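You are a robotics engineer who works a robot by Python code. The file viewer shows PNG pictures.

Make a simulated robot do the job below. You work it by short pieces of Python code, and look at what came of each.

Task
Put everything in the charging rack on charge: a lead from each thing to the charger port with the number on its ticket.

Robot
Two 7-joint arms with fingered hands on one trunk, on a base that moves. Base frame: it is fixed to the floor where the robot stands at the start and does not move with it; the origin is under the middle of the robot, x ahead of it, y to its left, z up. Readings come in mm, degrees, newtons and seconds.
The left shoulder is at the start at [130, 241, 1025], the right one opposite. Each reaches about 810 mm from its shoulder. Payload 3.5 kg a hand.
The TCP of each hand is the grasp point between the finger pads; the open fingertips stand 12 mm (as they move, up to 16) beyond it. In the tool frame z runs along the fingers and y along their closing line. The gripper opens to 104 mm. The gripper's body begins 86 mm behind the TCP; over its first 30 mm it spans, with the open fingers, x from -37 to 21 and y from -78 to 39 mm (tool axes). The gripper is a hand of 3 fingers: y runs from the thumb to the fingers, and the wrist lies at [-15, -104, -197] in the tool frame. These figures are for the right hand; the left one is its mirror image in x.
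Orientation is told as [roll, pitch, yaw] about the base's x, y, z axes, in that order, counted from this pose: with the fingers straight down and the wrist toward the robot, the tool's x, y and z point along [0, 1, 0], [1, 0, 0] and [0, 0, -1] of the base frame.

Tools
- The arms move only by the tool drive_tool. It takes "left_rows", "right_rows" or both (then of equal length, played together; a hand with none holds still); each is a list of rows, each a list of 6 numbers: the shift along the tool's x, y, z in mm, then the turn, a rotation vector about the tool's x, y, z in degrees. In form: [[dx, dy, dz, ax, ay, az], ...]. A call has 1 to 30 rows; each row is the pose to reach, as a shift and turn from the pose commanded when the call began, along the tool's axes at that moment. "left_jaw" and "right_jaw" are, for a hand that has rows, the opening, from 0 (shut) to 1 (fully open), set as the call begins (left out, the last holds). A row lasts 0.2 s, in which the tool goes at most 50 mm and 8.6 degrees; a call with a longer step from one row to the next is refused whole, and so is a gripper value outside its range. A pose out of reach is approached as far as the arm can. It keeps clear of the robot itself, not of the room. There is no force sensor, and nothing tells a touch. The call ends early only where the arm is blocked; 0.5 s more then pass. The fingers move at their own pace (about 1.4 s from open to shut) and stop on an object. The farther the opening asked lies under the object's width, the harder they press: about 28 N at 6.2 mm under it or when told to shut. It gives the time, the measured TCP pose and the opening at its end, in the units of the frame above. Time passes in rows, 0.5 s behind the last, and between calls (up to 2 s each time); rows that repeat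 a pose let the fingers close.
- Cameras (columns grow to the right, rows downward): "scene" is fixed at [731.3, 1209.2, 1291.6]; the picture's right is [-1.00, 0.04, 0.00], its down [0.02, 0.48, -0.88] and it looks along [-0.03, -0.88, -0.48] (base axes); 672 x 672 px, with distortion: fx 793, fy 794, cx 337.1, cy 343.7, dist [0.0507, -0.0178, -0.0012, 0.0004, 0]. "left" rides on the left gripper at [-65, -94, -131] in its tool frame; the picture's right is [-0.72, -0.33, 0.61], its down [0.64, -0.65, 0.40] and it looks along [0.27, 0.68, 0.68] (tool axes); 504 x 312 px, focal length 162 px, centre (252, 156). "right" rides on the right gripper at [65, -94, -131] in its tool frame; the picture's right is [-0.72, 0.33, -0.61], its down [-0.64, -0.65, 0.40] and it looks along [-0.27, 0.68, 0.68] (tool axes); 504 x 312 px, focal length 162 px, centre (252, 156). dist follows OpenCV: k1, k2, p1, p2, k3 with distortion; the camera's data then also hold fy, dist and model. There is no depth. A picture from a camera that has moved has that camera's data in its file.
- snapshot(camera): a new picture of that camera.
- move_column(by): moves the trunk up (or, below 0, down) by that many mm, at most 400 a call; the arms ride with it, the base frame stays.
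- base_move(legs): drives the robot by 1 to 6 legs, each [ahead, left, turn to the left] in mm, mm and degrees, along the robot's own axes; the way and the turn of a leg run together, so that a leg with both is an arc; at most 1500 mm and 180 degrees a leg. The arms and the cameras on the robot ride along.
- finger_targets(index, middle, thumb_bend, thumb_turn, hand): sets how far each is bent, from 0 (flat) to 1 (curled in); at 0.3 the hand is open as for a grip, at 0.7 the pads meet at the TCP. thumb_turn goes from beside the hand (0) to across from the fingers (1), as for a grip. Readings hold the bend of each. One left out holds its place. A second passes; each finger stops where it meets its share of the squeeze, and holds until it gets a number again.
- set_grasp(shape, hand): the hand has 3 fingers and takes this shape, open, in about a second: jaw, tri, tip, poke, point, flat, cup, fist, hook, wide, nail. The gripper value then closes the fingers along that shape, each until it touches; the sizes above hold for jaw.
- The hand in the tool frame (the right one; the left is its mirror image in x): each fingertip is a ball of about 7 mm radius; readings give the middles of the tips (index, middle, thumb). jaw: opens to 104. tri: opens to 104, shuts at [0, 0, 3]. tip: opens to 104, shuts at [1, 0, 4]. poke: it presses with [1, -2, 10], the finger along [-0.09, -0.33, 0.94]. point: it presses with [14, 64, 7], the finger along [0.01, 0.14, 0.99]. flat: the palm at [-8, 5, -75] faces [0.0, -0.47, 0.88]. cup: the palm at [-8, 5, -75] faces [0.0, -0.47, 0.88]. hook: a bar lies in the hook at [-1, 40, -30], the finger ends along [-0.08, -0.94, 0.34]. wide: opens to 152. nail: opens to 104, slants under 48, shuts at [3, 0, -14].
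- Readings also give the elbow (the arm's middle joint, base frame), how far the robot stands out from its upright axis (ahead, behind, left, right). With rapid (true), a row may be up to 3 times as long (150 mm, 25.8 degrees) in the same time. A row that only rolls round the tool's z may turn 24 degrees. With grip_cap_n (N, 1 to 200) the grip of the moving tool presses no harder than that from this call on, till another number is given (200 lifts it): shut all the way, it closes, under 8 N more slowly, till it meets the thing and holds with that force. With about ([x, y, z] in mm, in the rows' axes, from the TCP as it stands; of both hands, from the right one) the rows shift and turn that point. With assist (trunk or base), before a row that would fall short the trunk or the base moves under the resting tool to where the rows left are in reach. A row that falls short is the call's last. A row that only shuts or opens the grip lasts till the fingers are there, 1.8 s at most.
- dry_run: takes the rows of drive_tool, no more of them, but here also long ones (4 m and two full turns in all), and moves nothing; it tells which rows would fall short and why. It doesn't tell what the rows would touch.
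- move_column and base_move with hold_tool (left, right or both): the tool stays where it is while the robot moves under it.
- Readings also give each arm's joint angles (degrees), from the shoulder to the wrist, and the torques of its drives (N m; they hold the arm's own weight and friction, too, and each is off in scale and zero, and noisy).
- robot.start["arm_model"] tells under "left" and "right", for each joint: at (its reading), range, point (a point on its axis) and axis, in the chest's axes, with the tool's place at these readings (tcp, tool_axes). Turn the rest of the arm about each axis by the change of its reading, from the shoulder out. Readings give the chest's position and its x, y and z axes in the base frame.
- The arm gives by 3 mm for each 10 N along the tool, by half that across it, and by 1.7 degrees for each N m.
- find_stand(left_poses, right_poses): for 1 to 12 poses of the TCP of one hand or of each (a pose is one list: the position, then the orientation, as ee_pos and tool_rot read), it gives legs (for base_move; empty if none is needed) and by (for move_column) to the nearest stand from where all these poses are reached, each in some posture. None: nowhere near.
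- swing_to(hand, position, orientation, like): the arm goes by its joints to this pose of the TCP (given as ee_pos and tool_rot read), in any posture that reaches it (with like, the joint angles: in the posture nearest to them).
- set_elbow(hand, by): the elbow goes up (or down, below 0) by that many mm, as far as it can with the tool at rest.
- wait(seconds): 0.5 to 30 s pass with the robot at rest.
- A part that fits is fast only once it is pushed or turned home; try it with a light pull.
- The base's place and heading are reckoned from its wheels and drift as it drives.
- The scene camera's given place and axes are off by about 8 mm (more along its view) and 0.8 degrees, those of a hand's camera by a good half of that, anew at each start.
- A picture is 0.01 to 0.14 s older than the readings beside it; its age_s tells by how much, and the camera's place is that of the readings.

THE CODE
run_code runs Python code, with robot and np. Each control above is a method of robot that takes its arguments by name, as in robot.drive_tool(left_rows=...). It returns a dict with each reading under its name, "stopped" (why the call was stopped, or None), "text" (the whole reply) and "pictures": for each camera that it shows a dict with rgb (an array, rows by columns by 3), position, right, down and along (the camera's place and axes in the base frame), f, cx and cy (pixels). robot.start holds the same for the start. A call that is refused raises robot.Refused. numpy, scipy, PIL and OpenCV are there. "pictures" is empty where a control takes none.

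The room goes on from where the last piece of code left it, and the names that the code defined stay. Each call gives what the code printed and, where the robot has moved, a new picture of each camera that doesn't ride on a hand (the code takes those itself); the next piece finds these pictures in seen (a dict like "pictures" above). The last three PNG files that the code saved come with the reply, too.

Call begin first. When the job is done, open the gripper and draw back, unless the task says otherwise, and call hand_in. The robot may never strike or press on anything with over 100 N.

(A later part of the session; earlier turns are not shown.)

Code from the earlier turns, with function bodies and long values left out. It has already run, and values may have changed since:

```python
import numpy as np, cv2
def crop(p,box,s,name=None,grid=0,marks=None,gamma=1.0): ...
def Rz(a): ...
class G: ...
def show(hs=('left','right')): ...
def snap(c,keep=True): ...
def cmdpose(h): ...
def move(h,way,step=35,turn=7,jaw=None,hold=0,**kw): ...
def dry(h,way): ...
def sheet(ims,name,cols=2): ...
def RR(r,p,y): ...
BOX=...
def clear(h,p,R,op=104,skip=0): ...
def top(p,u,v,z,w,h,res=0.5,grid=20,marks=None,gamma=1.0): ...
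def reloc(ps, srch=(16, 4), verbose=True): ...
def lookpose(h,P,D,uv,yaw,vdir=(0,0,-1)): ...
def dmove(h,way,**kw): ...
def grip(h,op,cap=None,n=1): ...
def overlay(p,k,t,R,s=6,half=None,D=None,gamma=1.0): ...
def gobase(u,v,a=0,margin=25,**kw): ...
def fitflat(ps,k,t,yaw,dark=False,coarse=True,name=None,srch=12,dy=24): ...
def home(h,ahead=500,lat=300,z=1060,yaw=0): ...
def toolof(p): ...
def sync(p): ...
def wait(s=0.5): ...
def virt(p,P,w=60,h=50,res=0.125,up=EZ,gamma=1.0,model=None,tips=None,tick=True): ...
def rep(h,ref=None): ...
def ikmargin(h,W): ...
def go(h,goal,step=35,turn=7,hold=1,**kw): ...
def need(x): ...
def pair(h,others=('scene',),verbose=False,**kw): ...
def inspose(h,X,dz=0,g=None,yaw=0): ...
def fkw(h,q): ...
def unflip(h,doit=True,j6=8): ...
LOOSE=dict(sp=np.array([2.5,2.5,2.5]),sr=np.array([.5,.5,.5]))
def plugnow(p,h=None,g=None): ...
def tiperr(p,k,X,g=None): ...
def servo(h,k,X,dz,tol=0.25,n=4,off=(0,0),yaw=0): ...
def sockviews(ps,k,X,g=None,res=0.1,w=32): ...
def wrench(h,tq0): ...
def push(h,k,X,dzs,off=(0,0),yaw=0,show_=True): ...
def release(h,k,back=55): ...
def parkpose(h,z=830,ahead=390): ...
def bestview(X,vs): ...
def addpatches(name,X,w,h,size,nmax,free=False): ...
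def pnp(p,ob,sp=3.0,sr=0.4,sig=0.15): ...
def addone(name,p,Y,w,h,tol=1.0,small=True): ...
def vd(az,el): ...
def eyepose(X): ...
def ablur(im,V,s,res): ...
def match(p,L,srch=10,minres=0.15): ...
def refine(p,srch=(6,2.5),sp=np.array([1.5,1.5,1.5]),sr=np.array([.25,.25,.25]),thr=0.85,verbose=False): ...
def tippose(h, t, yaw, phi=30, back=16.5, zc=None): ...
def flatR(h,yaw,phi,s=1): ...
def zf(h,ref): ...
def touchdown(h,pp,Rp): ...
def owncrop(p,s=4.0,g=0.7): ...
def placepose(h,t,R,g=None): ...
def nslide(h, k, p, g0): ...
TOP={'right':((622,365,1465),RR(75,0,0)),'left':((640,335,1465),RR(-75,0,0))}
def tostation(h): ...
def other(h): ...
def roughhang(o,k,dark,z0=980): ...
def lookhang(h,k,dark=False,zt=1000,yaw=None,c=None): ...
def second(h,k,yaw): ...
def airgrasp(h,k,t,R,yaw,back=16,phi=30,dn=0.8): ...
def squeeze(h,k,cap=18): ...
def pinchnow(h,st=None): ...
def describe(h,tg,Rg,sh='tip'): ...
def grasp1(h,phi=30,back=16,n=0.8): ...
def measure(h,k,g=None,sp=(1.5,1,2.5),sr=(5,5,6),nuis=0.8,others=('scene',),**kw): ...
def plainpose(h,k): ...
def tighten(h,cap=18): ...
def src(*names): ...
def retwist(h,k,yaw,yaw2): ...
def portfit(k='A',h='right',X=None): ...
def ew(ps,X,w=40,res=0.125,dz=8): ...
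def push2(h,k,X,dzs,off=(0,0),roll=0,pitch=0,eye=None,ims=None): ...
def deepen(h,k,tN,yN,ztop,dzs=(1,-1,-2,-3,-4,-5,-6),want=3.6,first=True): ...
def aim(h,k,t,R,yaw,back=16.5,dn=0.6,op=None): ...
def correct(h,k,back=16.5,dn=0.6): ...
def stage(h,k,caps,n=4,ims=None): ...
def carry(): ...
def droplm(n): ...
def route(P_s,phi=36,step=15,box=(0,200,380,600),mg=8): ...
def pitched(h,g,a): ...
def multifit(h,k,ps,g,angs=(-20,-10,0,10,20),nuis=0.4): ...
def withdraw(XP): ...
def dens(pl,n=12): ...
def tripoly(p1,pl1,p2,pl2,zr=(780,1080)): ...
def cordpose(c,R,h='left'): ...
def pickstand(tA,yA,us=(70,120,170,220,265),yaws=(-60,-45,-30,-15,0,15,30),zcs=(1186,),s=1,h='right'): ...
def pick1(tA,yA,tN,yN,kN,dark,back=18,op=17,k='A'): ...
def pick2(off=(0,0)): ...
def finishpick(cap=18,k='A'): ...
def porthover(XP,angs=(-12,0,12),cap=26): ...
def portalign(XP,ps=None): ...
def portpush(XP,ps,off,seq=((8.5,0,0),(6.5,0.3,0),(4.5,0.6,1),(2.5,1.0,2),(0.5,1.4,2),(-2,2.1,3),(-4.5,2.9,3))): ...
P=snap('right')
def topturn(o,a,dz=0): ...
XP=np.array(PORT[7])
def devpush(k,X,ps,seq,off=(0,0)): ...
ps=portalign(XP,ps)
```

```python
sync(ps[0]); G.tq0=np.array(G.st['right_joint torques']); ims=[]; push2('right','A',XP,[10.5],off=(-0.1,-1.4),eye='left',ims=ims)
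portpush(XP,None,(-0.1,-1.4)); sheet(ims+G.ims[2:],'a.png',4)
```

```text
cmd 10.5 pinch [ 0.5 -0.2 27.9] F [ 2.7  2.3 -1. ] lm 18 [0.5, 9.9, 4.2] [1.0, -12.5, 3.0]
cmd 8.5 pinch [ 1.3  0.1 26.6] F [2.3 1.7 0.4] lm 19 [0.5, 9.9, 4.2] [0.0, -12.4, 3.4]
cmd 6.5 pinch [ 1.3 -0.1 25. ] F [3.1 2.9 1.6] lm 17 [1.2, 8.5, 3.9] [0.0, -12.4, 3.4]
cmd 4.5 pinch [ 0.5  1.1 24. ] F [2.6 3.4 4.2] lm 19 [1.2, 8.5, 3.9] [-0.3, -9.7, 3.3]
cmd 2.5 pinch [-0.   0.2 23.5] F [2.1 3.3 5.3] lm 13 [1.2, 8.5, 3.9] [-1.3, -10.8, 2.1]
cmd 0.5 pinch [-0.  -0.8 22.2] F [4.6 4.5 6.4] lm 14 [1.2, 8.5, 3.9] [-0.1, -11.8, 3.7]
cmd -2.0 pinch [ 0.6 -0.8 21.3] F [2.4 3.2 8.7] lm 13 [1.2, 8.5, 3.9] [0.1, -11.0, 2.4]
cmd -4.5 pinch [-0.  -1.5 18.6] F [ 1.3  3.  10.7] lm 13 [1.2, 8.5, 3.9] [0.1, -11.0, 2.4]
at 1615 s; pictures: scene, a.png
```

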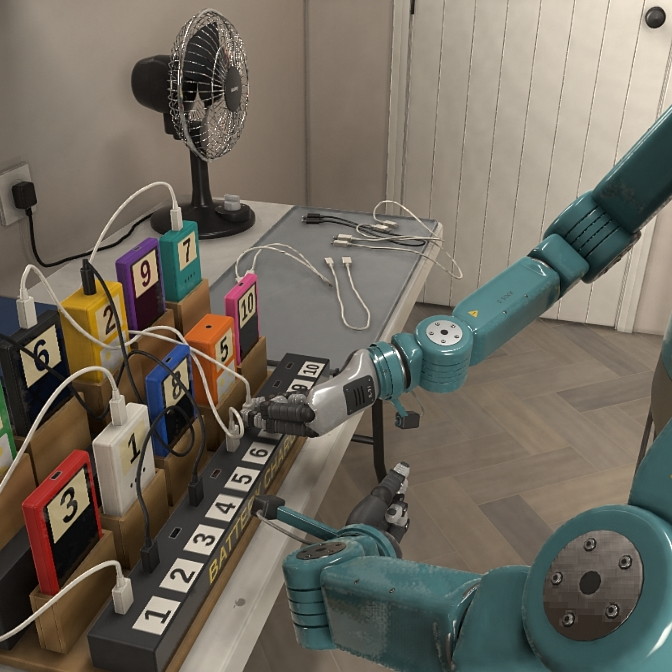

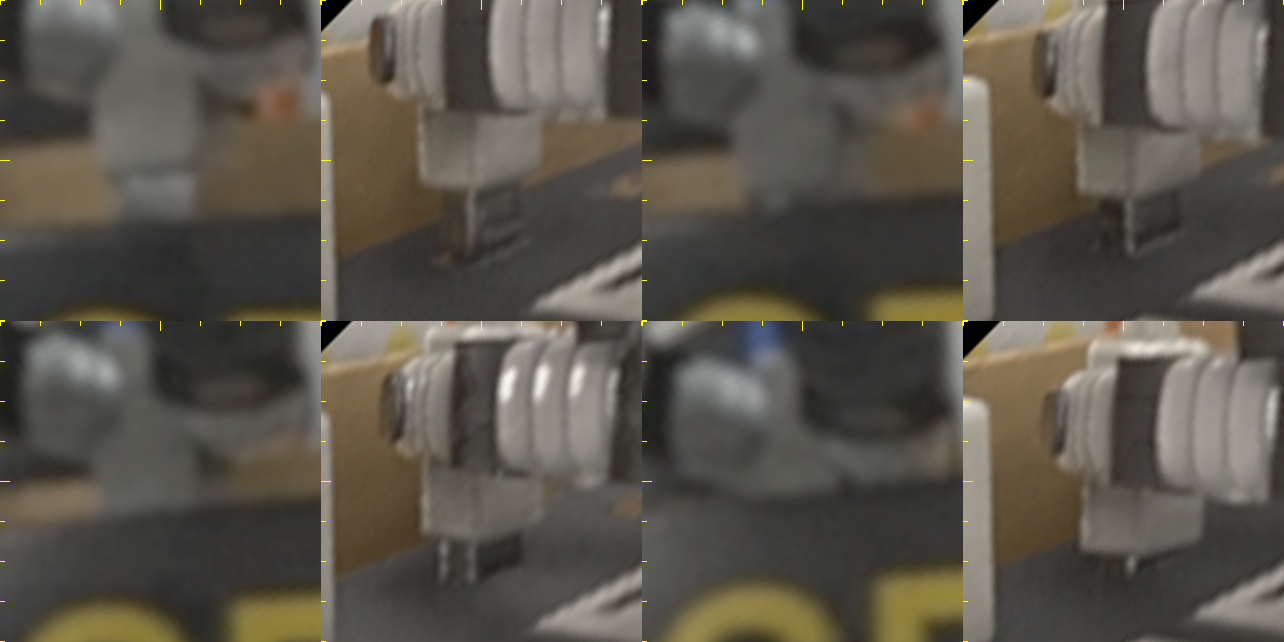

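```python
s='''
def portfinish(XP,off,dzs=((-7,3.0),(-9.5,3.7),(-11.5,4.3)),roll=3):
    ims=[]
    for i,(dz,dv) in enumerate(dzs): push2('right','A',XP,[dz],off=(off[0],off[1]-dv),roll=roll,eye='left' if i==len(dzs)-1 else None,ims=ims)
    push2('right','A',XP,[-2],off=(off[0],off[1]-1),roll=roll); push2('right','A',XP,[2.5],off=(off[0],off[1]+0.3),roll=roll)
    E=snap('left'); refine(E,**LOOSE); ims+=[virt(E,XP+[0,0,3],20,20,0.0625,gamma=0.6)]
    push2('right','A',XP,[-7],off=(off[0],off[1]-2.6),roll=roll); push2('right','A',XP,[-1.5],off=(off[0],off[1]-1),roll=roll)
    E=snap('left'); refine(E,**LOOSE); ims+=[virt(E,XP+[0,0,3],20,20,0.0625,gamma=0.6)]; G.ims=ims
def portrelease(XP):
    grip('right',20,cap=200,n=5); p,R=cmdpose('right'); need(move('right',[(p+[-22,0,3],R),(p+[-55,0,22],R)],step=10))
    Lp=snap('left'); refine(Lp,**LOOSE); G.ims=[virt(Lp,XP+[0,0,3],20,20,0.0625,gamma=0.6),virt(Lp,XP+[0,0,20],64,64,0.2,gamma=0.6)]
'''
open('lib59.py','w').write(s); exec(s)
portfinish(XP,(-0.1,-0.8)); sheet(G.ims,'a.png',4)
```

```text
cmd -7.0 pinch [-0.2 -0.1 17.1] F [ 2.4  3.9 10.4] lm 11 [1.1, 10.3, 4.3] [0.1, -11.0, 2.4]
cmd -9.5 pinch [-0.4 -0.2 16. ] F [ 5.3  6.3 12.4] lm 11 [1.1, 10.3, 4.3] [-1.9, -11.2, 2.4]
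cmd -11.5 pinch [-0.4  0.5 15.6] F [ 3.5  5.5 15.2] lm 11 [1.9, 10.9, 3.8] [-1.4, -9.5, 2.3]
cmd -2.0 pinch [-0.1 -0.1 17. ] F [4.1 2.1 3.6] lm 12 [0.9, 9.7, 3.7] [-1.0, -10.8, 3.2]
cmd 2.5 pinch [ 0.4  0.3 18.5] F [ 4.   1.1 -2.8] lm 13 [0.9, 9.7, 3.7] [2.0, -10.9, 3.3]
cmd -7.0 pinch [ 0.3  0.3 16.6] F [ 1.9  1.3 11.2] lm 11 [0.9, 9.7, 3.7] [0.2, -10.8, 2.6]
cmd -1.5 pinch [ 0.2 -0.2 17.7] F [5.2 2.8 2.2] lm 13 [0.8, 8.7, 3.2] [1.2, -11.5, 3.0]
at 1624 s; pictures: scene, a.png
```

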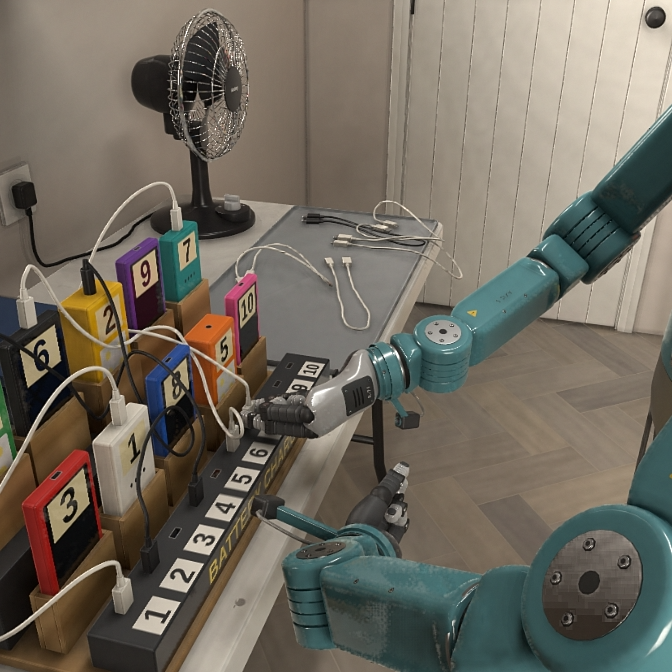

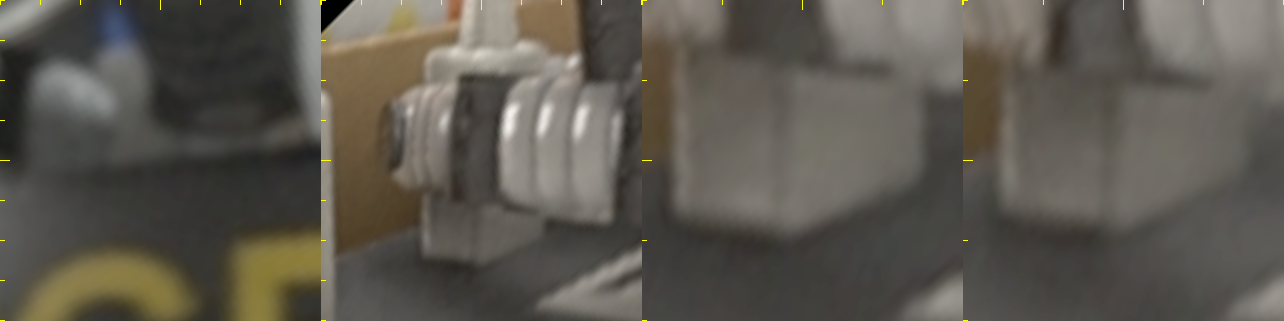

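```python
portrelease(XP); i1=G.ims; G.done.append(7); BOX['port7']=((610,685,780),(665,725,880))
withdraw(XP); Lp=snap('left'); Rp=snap('right')
need(gobase(120,430,0)); wait(0.5); reloc([snap('left'),snap('right')])
best=None
for yaw in range(-90,61,15):
    p,R=lookpose('right',(720,120,746),330,(160,120),yaw); m=ikmargin('right',[(p,R)])[0]; c=clear('right',p,R,30)[0]
    if c>40 and (best is None or m>best[0]): best=(m,p,R,yaw)
print(best[0],best[3]); need(go('right',best[1:3],step=30,hold=2)); T1=snap('right')
sheet(i1,'b.png',2); top(T1,700,130,746,620,400,0.5,50).save('a.png'); show()
```

```text
left dx [ 0.39 -1.69 -0.23  0.03 -0.01  0.02] lm 12/12 med 0.04
right no landmarks
24.465083765859262 -30
left [ 593.8  725.2 1180.2] rpy [-0.3  0.1 -0.2] open 7.6 q [98, 61, -50, 116, 78, -103, 47]
right [678.1  27.  935.2] rpy [-16.7  33.3 -35.2] open 21.6 q [82, 37, -61, 52, 55, -103, 34]
base [124.5 428.8  -0.4] chest [ 172.  429. 1191.] t 1647.7
at 1648 s; pictures: scene, b.png, a.png
```

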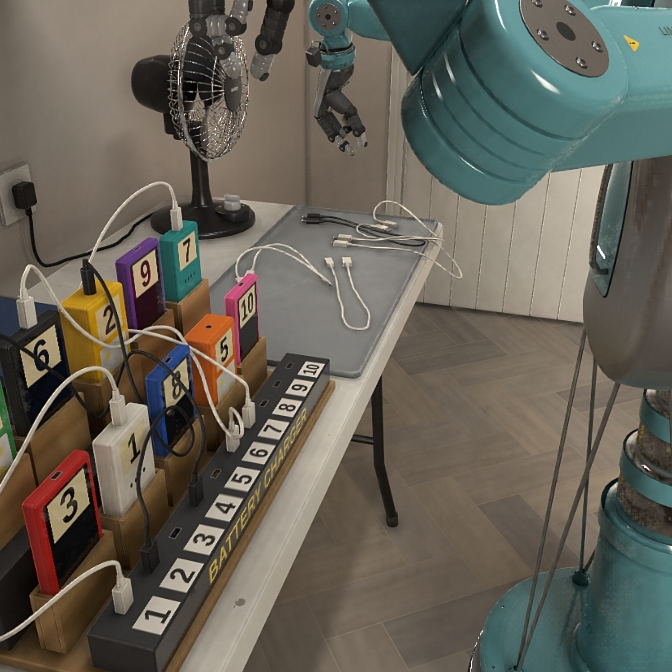

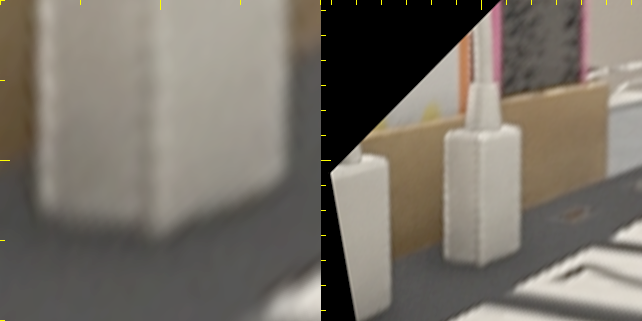

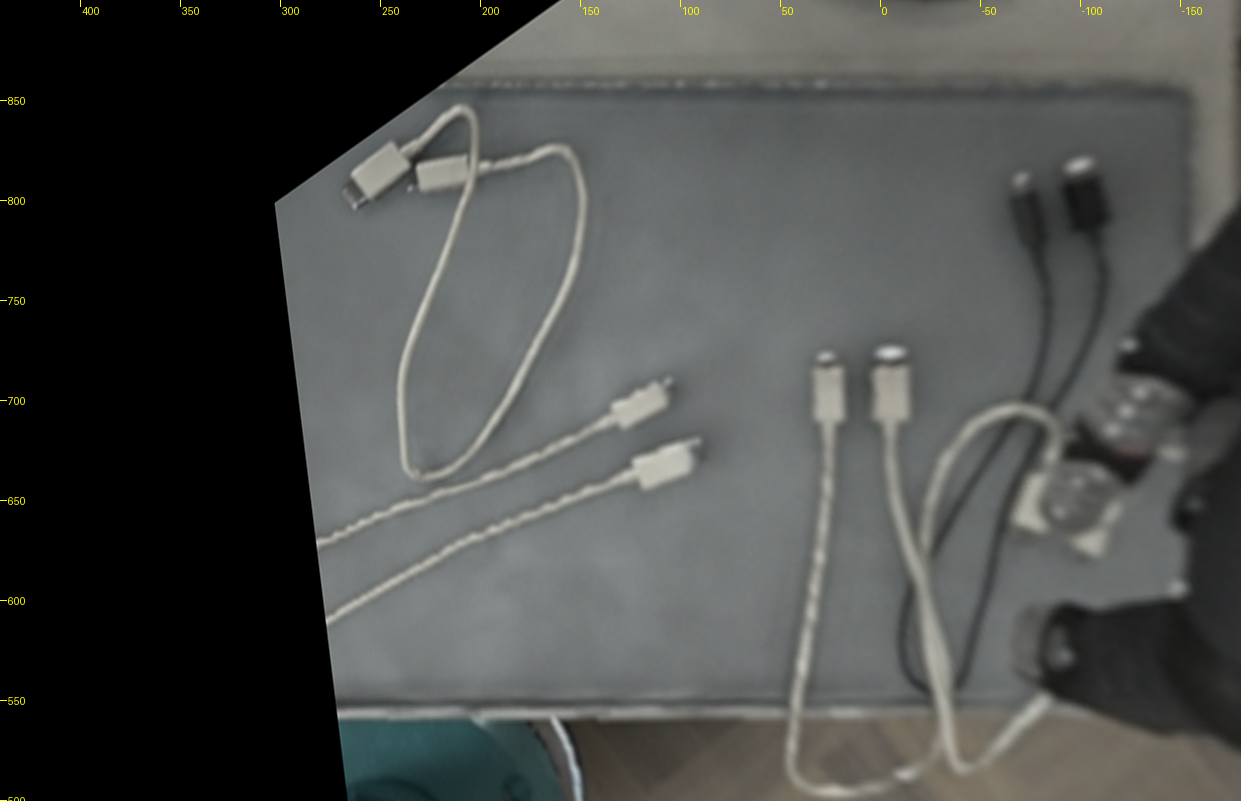

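```python
tA=np.array([807,260,746.]); yA=125; B=pickstand(tA,yA,zcs=(1186,),us=(170,220,255))
need(go('right',home('right',z=1050,ahead=500,lat=250)))
need(gobase(*B)); wait(0.5); reloc([snap('left'),snap('right')])
grip('right',17,cap=200,n=1); pp,Rp=tippose('right',tA,yA,28)
need(go('right',(pp+Rz(yA)@[-35,0,110],Rp))); need(dmove('right',(pp+Rz(yA)@[-45,0,50],Rp),step=20,hold=2)); P=snap('right')
tA,yA=fitflat([P],'A',tA,yA); ims=G.ims; tN,yN=fitflat([P],'C',np.array([812,232,746.]),95); ims+=G.ims
sheet(ims+[top(P,812,235,748,90,90,0.28,10)],'a.png',3); show()
```

```text
clear [(15, 'table', 4), (35, 'fan', 10), (0, 'fan', 9)]
stand [220.   382.47  15.  ] score 35.0 best 35.0 [[0, 24, 40, 42, 42], [31, 42, 48, 55, 56], [4, 23, 38, 38, 38]]
left dx [-0.73  0.85 -0.14  0.    0.01  0.29] lm 12/12 med 0.06
right no landmarks
NOT CLEAR (0, 'fan', 9)
Traceback (most recent call last):
  File "code266", line 5, in <module>
    need(go('right',(pp+Rz(yA)@[-35,0,110],Rp))); need(dmove('right',(pp+Rz(yA)@[-45,0,50],Rp),step=20,hold=2)); P=snap('right')
                                                  ~~~~^^^^^^^^^^^^^^^^^^^^^^^^^^^^^^^^^^^^^^^^^^^^^^^^^^^^^^^^^
RuntimeError: step failed
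at 1657 s; pictures: scene
```

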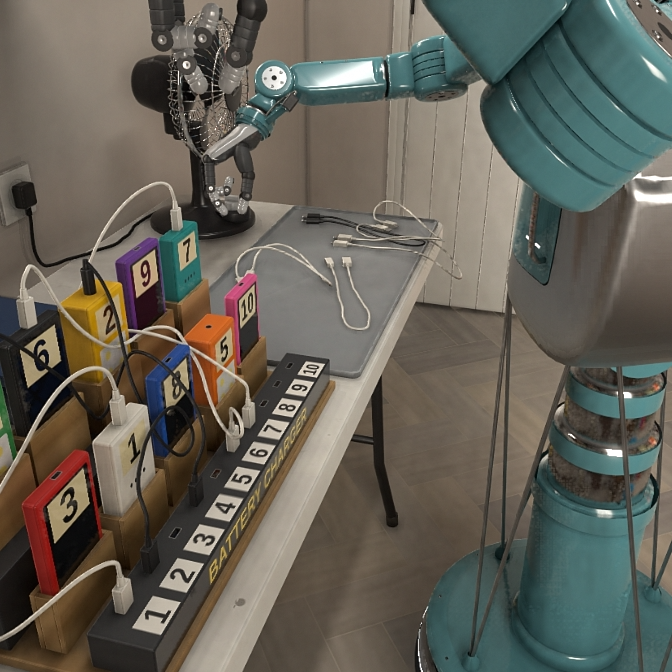

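```python
print(clear('right',*cmdpose('right'),op=17))
need(dmove('right',[(pp+Rz(yA)@[-12,0,100],Rp),(pp+Rz(yA)@[-15,0,62],Rp)],step=20,hold=2,margin=0)); P=snap('right')
tA,yA=fitflat([P],'A',tA,yA); ims=G.ims; tN,yN=fitflat([P],'C',np.array([812,232,746.]),95); ims+=G.ims
sheet(ims+[top(P,812,235,748,90,90,0.28,10)],'a.png',3); show(('right',))
```

```text
(10, 'fan', 9)
flat A [808.4 256.  746. ] 126.2 ncc 0.83 dx [ 0.4 -0.3 -1.8] [0.09]
flat C [813.1 227.1 746. ] 100.4 ncc 0.83 dx [ 1.   0.7 -0.6] [0.11]
right [826.  229.6 818.2] rpy [28.  -0.1 34.8] open 16.3 q [47, 51, -46, 71, 100, -50, -17]
base [221.7 381.1  14.9] chest [ 266.  396. 1193.] t 1658.7
at 1659 s; pictures: scene, a.png
```

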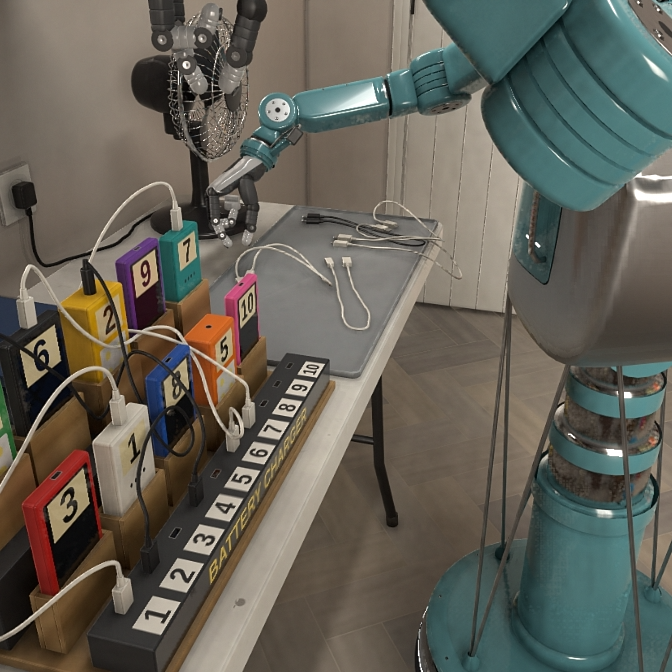

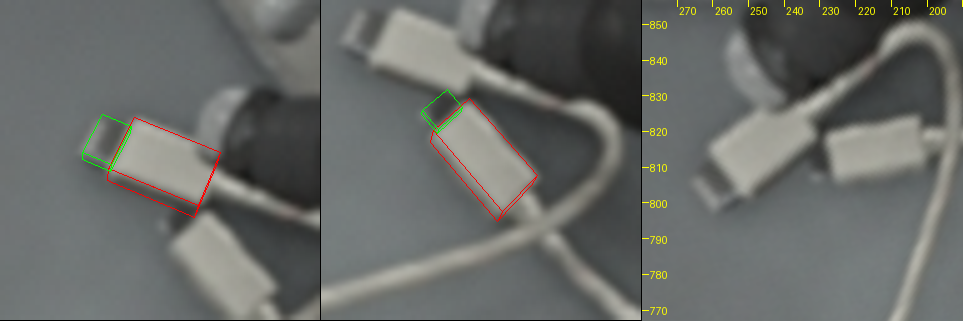

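```python
sync(P); pp8,Rp=tippose('right',tA,yA,28,back=7); pp,_=tippose('right',tA,yA,28,back=17.5)
need(move('right',[(pp8+[0,0,24],Rp)],step=20)); need(move('right',[(pp8+[0,0,12],Rp)],step=7,hold=2)); P=snap('right'); sync(P)
T=np.array(G.st['right_fingertips'])[[0,2]]; a,A=toolof(P); print('tips rel',((T@A.T+a-tA)@Rz(yA)).round(1).tolist()); ims=[overlay(P,'A',tA,Rz(yA),5,32)]
need(move('right',[(pp8+[0,0,1.5],Rp)],step=3,hold=1)); ims+=[overlay(snap('right'),'A',tA,Rz(yA),5,32)]
need(move('right',[(pp+Rz(yA)@[-2,0,1.5],Rp)],step=2.5,hold=1)); P=snap('right'); ims+=[overlay(P,'A',tA,Rz(yA),5,32)]
sheet(ims,'a.png',3)
```

```text
tips rel [[-6.5, -14.7, 16.3], [-7.1, 16.0, 16.8]]
at 1663 s; pictures: scene, a.png
```

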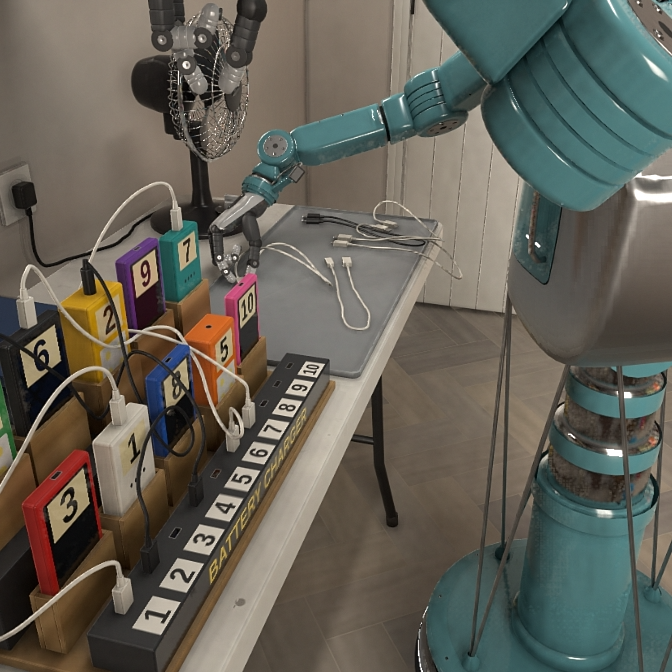

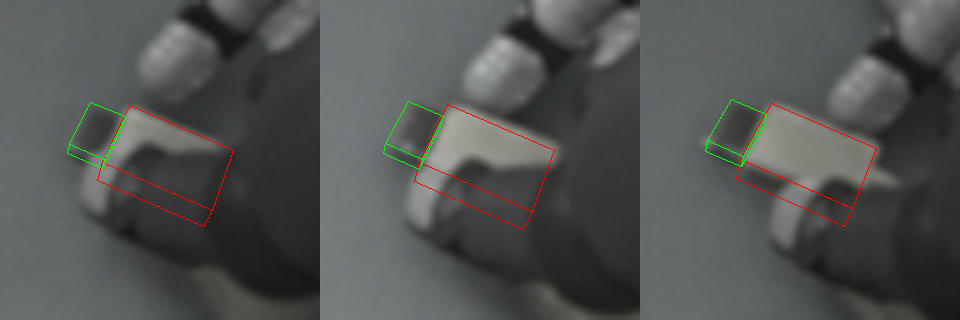

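```python
G.pk=dict(tA=tA,yA=yA,tN=tN,yN=yN,pp=pp,Rp=Rp,back=17.5,k='A',kN='C',dark=False)
pick2(off=(0,-0.3)); i1=G.ims
p,R=cmdpose('right'); need(move('right',(p+Rz(yA)@[0,-14,14],R),step=5,hold=2)); P=snap('right')
tN2,yN2=fitflat([P],'C',tN+Rz(yN)@[-4,0,0],yN); sheet(i1+G.ims+[crop(P,(180,150,320,290),2.28)],'a.png',3)
```

```text
['dz 6.5 F -0.1', 'dz 4.4 F 0.3', 'dz 0.7 F -0.1', 'dz 0.4 F 1.6']
right  op 11.0 [1.1, 11.9, 4.3] [1.1, -14.8, 2.5]
right  op 9.3 [0.8, 11.9, 5.2] [-0.1, -15.3, 2.8]
right pinch(back,w,n) [17.9 -0.1  7.9] rot(tw,pitch,yaw) [-2.  -1.   1.2] tip [18.8 -1.8 23.5]
flat C [815.  221.6 746. ] 94.1 ncc 0.83 dx [ 1.  -0.1 -0.3] [0.099]
at 1671 s; pictures: scene, a.png
```

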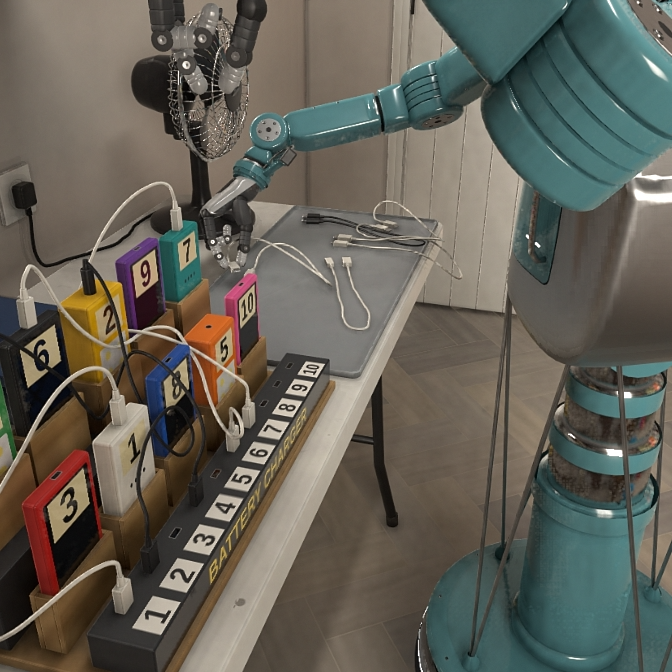

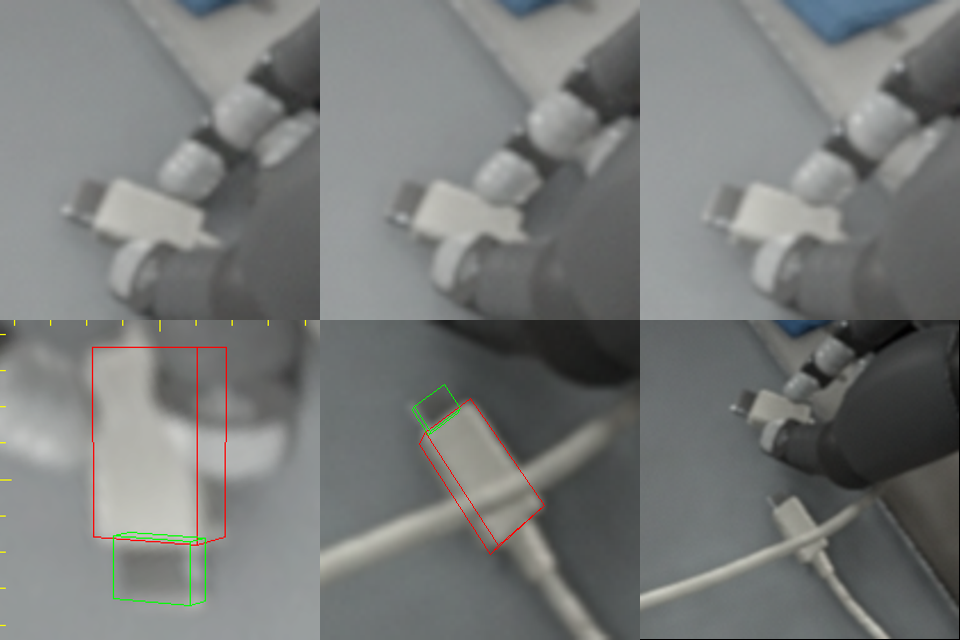

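```python
tP=tN2+Rz(yN2)@[5,0,0]; pz,Rz_=placepose('right',[tP[0],tP[1],754.6],Rz(yN2)); print(clear('right',pz,Rz_,op=12,skip=6),dry('right',[(pz,Rz_)]))
sync(P); deepen('right','A',tP,yN2,750.3,dzs=(1,-1,-2.5,-4,-5,-6,-7,-8),want=3.2); sheet(G.ims,'a.png',4)
```

```text
(38, 'fan', 8) every row is in reach
right pinch(back,w,n) [18.  0.  9.] rot(tw,pitch,yaw) [-2.1 -0.6  2. ] tip [18.3 -1.9 24.7]
cmd 1 dz 1.2 F 0.5 right pinch(back,w,n) [18.  -0.6  6.9] rot(tw,pitch,yaw) [-2.2 -0.8  0.8] tip [19.4 -1.8 22.8]
cmd -1 dz -0.8 F 0.9 right pinch(back,w,n) [18.1 -0.6  7. ] rot(tw,pitch,yaw) [-2.2 -0.6  1. ] tip [19.3 -1.8 23. ]
cmd -2.5 dz -0.8 F 2.6 right pinch(back,w,n) [18.1 -0.6  6.2] rot(tw,pitch,yaw) [-2.2 -0.5  1. ] tip [19.7 -1.9 22.3]
cmd -4 dz -2.7 F 4.6 right pinch(back,w,n) [18.  -0.6  5.4] rot(tw,pitch,yaw) [-2.2 -0.5  0.9] tip [20.  -1.9 21.6]
cmd -5 dz -3.0 F 3.2 right pinch(back,w,n) [18.  -0.6  5.2] rot(tw,pitch,yaw) [-2.2 -0.6  0.8] tip [20.2 -1.9 21.4]
cmd -6 dz -4.9 F 2.0 right pinch(back,w,n) [18.1 -0.6  1.5] rot(tw,pitch,yaw) [-2.  -0.5  1.2] tip [22.  -2.  18.2]
right  op 12.4 [0.8, 10.8, 3.8] [0.9, -13.3, 2.4]
at 1678 s; pictures: scene, a.png
```

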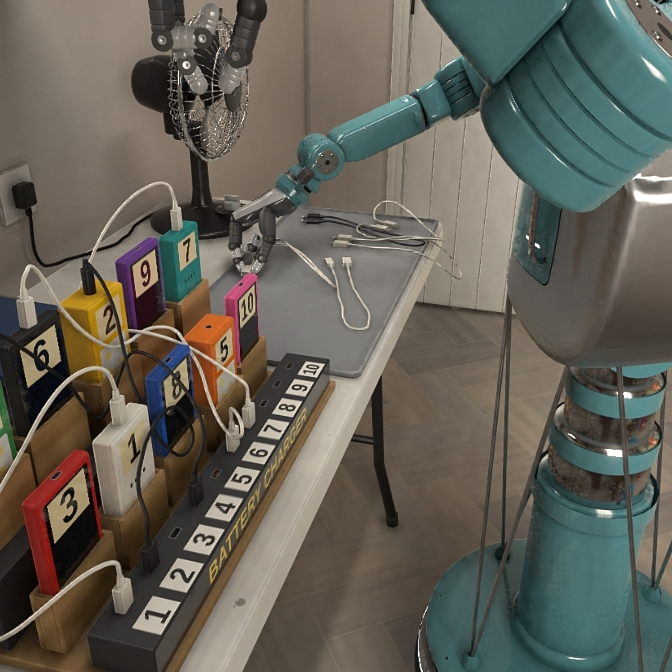

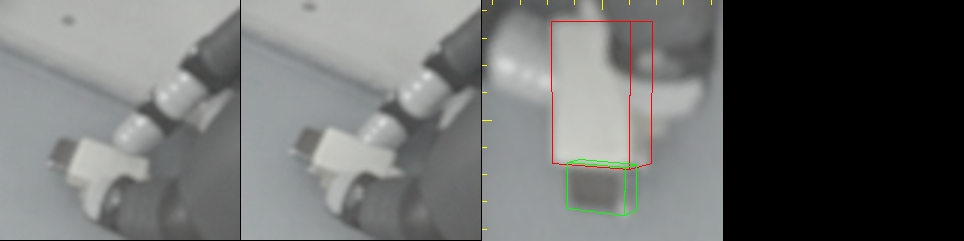

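```python
refA=finishpick(20); wait(1)
p,R=cmdpose('right'); need(move('right',(p+[-30,20,130],R),step=20,hold=1))
need(go('right',((750,240,1080),Rz(0)@RR(20,0,0)),step=20,hold=1))
need(go('right',((740,240,1330),Rz(0)@RR(55,0,0)),step=20)); ims=[crop(snap('scene'),(160,100,400,340),1.8)]
need(gobase(130,390,5,hold_tool='right'))
need(go('right',((670,300,1380),Rz(0)@RR(65,0,0)),step=15)); tostation('right')
need(go('right',((622,365,1512),TOP['right'][1]),step=15)); wait(3); rep('right'); reloc([snap('left'),snap('right')])
t,R,tw=lookhang('left','C',yaw=32); sheet(G.ims+ims,'a.png',5); show()
```

```text
right pinch(back,w,n) [18.3 -0.8  2.2] rot(tw,pitch,yaw) [-1.9  0.1  1.4] tip [21.7 -2.  19.1]
right  op 8.1 [0.8, 10.2, 4.5] [0.7, -11.7, 3.0]
fit A dx [ 0.3 -0.  -0.1  0.3  0.6 -0.1] sd [0.53 0.63 1.2  3.39 4.36 2.7 ] [0.062]
right pinch(back,w,n) [18.4 -1.1  1.4] rot(tw,pitch,yaw) [-1.7  0.1  1. ] tip [22.1 -2.  18.5]
right  op 7.4 [0.8, 10.2, 4.5] [1.2, -12.2, 3.2]
left dx [ 0.74 -0.49  0.37  0.02 -0.02 -0.15] lm 12/12 med 0.10
right no landmarks
hang [ 612.5  313.2 1018.9] [0.71]
settled after 2
left dx [-0.47  0.01 -0.71  0.05  0.23  0.04] lm 4/4 med 0.15
hang [602.3 347.1 995. ] [0.78 0.82]
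[(11.0, -58), (6.9, -6), (9.6, 30), (10.2, 59)]
t [601.7 346.4 981.5] axis [ 0.01  0.   -1.  ] twist -6.2 sd [0.4 0.7 1.  2.5 1.  1.1] nuis [-0.3 -0.1]
twist -6
left [ 543.9  299.4 1055.1] rpy [ 59.9   0.  -57.8] open 27.8 q [86, -6, -93, 100, 14, -96, 23]
right [ 622.4  363.5 1487. ] rpy [74.9 -0.1 -0.1] open 7.4 q [101, 13, -23, 71, 70, -76, 76]
base [ 51.1 400.6  -0.3] chest [  89.  398. 1230.] t 1724.7
at 1725 s; pictures: scene
```

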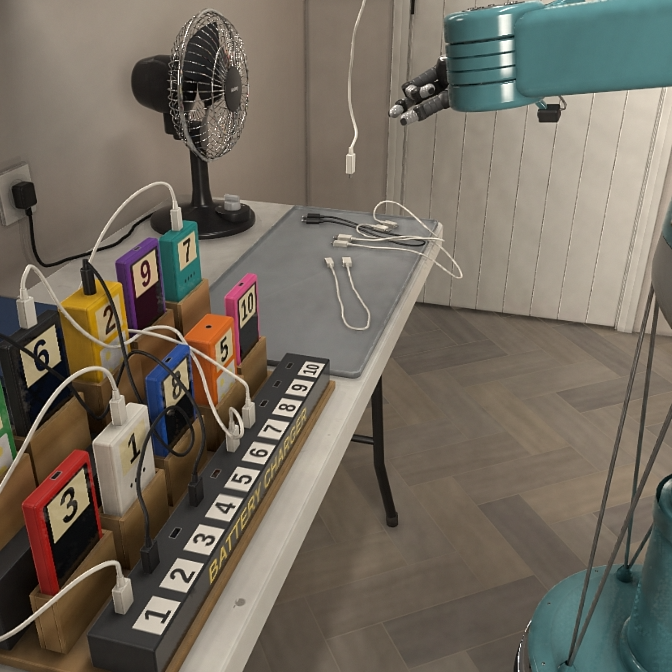

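```python
import glob, re, os, time
print(os.getcwd())
def src2(names):
    fs=sorted(glob.glob('lib*.py'), key=lambda f:int(re.findall(r'\d+',f)[0]) if re.findall(r'\d+',f) else 0)
    out={}
    for f in fs:
        s=open(f).read()
        for m in re.finditer(r'^def (\w+)\(.*?(?=^\S|\Z)', s, flags=re.S|re.M):
            pass
        lines=s.split('\n')
        i=0
        while i<len(lines):
            m=re.match(r'def (\w+)\(',lines[i])
            if m:
                j=i+1
                while j<len(lines) and (lines[j].startswith((' ','\t')) or lines[j]==''): j+=1
                out[m.group(1)]=(f,'\n'.join(lines[i:j]).rstrip())
                i=j
            else: i+=1
    if names is None: 
        print(list(out.keys())); return
    for n in names:
        if n in out: print('#',out[n][0]); print(out[n][1])
        else: print('# missing',n)
src2(None)
src2(['lookhang','second','airgrasp','aim','correct','plainpose','tighten','measure','carry','grasp1'])
```

```text
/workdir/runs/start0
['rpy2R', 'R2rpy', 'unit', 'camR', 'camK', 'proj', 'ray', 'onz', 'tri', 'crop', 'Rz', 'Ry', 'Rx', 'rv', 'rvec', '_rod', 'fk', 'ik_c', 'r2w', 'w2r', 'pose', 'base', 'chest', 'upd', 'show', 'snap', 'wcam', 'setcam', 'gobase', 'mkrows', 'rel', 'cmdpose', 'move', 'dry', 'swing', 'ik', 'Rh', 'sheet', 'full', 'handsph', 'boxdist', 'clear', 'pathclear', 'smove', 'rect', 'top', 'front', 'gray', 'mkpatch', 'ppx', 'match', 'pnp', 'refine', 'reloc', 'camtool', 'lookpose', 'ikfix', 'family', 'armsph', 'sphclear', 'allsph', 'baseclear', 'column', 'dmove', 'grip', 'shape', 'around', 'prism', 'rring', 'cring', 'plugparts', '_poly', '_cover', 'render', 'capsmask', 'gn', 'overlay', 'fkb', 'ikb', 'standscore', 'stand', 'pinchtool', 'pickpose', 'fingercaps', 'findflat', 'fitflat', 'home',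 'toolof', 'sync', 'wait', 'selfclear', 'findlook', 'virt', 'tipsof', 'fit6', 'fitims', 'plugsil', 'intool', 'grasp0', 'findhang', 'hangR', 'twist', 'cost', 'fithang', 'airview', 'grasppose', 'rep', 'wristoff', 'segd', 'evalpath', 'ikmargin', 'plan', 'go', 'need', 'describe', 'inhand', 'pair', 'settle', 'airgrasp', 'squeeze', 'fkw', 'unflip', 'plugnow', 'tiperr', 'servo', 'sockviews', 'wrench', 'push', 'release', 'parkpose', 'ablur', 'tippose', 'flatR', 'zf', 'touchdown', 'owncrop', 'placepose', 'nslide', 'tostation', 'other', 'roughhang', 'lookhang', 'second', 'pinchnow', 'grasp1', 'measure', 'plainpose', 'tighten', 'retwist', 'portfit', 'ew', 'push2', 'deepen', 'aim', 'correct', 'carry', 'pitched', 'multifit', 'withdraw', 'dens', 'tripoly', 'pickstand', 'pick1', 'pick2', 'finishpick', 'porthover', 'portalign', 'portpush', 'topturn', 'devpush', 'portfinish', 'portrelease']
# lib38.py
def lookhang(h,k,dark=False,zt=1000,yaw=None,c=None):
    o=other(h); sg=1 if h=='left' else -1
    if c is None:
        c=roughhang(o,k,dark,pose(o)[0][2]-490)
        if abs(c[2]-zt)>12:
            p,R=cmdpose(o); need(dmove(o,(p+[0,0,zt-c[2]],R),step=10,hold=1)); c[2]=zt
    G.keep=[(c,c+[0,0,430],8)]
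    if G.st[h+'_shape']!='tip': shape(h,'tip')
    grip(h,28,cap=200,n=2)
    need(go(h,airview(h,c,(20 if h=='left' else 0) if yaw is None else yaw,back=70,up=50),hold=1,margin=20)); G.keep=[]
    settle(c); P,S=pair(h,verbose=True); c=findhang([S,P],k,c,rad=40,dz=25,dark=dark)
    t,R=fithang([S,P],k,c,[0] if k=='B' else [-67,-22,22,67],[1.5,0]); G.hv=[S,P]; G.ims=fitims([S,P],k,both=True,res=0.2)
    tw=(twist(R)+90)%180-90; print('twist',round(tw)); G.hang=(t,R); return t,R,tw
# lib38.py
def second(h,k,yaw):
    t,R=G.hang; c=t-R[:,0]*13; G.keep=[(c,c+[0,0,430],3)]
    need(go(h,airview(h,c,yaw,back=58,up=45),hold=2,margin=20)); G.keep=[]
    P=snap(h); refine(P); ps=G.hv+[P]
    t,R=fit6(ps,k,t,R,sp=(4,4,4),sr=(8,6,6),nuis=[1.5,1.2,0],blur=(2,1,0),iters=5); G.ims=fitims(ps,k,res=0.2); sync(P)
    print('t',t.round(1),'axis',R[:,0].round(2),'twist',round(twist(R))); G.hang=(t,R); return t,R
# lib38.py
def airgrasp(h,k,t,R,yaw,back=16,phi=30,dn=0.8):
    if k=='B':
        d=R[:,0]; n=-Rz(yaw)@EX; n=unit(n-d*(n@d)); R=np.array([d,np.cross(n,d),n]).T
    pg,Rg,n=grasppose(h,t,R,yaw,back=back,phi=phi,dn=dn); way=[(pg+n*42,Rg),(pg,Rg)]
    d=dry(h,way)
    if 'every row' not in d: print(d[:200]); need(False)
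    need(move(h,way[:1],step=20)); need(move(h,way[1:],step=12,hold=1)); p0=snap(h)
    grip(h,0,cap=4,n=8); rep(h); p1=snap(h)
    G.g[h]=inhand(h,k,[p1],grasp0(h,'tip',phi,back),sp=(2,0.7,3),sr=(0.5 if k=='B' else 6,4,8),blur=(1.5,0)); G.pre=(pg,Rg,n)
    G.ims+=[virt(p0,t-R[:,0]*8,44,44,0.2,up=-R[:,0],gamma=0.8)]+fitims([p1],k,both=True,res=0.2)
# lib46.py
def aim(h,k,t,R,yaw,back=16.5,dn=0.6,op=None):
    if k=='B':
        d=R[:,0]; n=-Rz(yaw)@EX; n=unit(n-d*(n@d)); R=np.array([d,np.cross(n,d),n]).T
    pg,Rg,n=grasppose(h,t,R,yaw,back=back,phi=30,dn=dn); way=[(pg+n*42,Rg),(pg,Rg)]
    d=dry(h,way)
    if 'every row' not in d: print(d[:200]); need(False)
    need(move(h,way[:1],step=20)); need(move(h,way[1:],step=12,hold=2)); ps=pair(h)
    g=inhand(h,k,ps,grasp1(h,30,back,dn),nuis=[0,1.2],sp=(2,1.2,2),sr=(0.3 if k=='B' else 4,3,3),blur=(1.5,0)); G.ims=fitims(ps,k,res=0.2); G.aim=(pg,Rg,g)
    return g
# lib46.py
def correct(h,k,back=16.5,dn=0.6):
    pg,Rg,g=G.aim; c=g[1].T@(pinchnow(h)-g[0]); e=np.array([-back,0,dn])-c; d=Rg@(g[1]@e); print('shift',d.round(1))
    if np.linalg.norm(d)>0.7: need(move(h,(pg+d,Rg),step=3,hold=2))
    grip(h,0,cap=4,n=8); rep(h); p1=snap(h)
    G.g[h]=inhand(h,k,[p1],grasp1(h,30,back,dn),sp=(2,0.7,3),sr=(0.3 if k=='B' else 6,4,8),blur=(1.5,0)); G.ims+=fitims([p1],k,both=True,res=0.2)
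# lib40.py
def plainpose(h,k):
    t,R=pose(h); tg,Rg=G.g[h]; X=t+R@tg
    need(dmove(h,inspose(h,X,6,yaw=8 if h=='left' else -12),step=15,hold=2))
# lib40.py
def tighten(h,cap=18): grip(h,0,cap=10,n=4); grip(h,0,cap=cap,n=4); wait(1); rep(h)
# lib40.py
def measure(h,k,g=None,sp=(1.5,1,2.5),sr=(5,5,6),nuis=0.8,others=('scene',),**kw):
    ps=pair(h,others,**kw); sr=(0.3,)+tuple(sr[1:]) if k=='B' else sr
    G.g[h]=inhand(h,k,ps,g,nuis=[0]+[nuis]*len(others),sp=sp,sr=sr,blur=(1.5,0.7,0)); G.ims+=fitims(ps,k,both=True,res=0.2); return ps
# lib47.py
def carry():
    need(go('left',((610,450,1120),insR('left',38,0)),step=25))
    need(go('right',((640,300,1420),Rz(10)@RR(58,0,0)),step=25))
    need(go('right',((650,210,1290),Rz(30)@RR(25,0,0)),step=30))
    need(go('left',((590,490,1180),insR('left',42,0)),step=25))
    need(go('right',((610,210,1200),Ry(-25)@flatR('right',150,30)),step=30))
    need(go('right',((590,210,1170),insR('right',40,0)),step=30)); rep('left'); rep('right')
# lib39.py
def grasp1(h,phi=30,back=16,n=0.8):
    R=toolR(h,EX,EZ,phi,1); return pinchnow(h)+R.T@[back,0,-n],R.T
at 1725 s; pictures: none, as the robot has not moved
```

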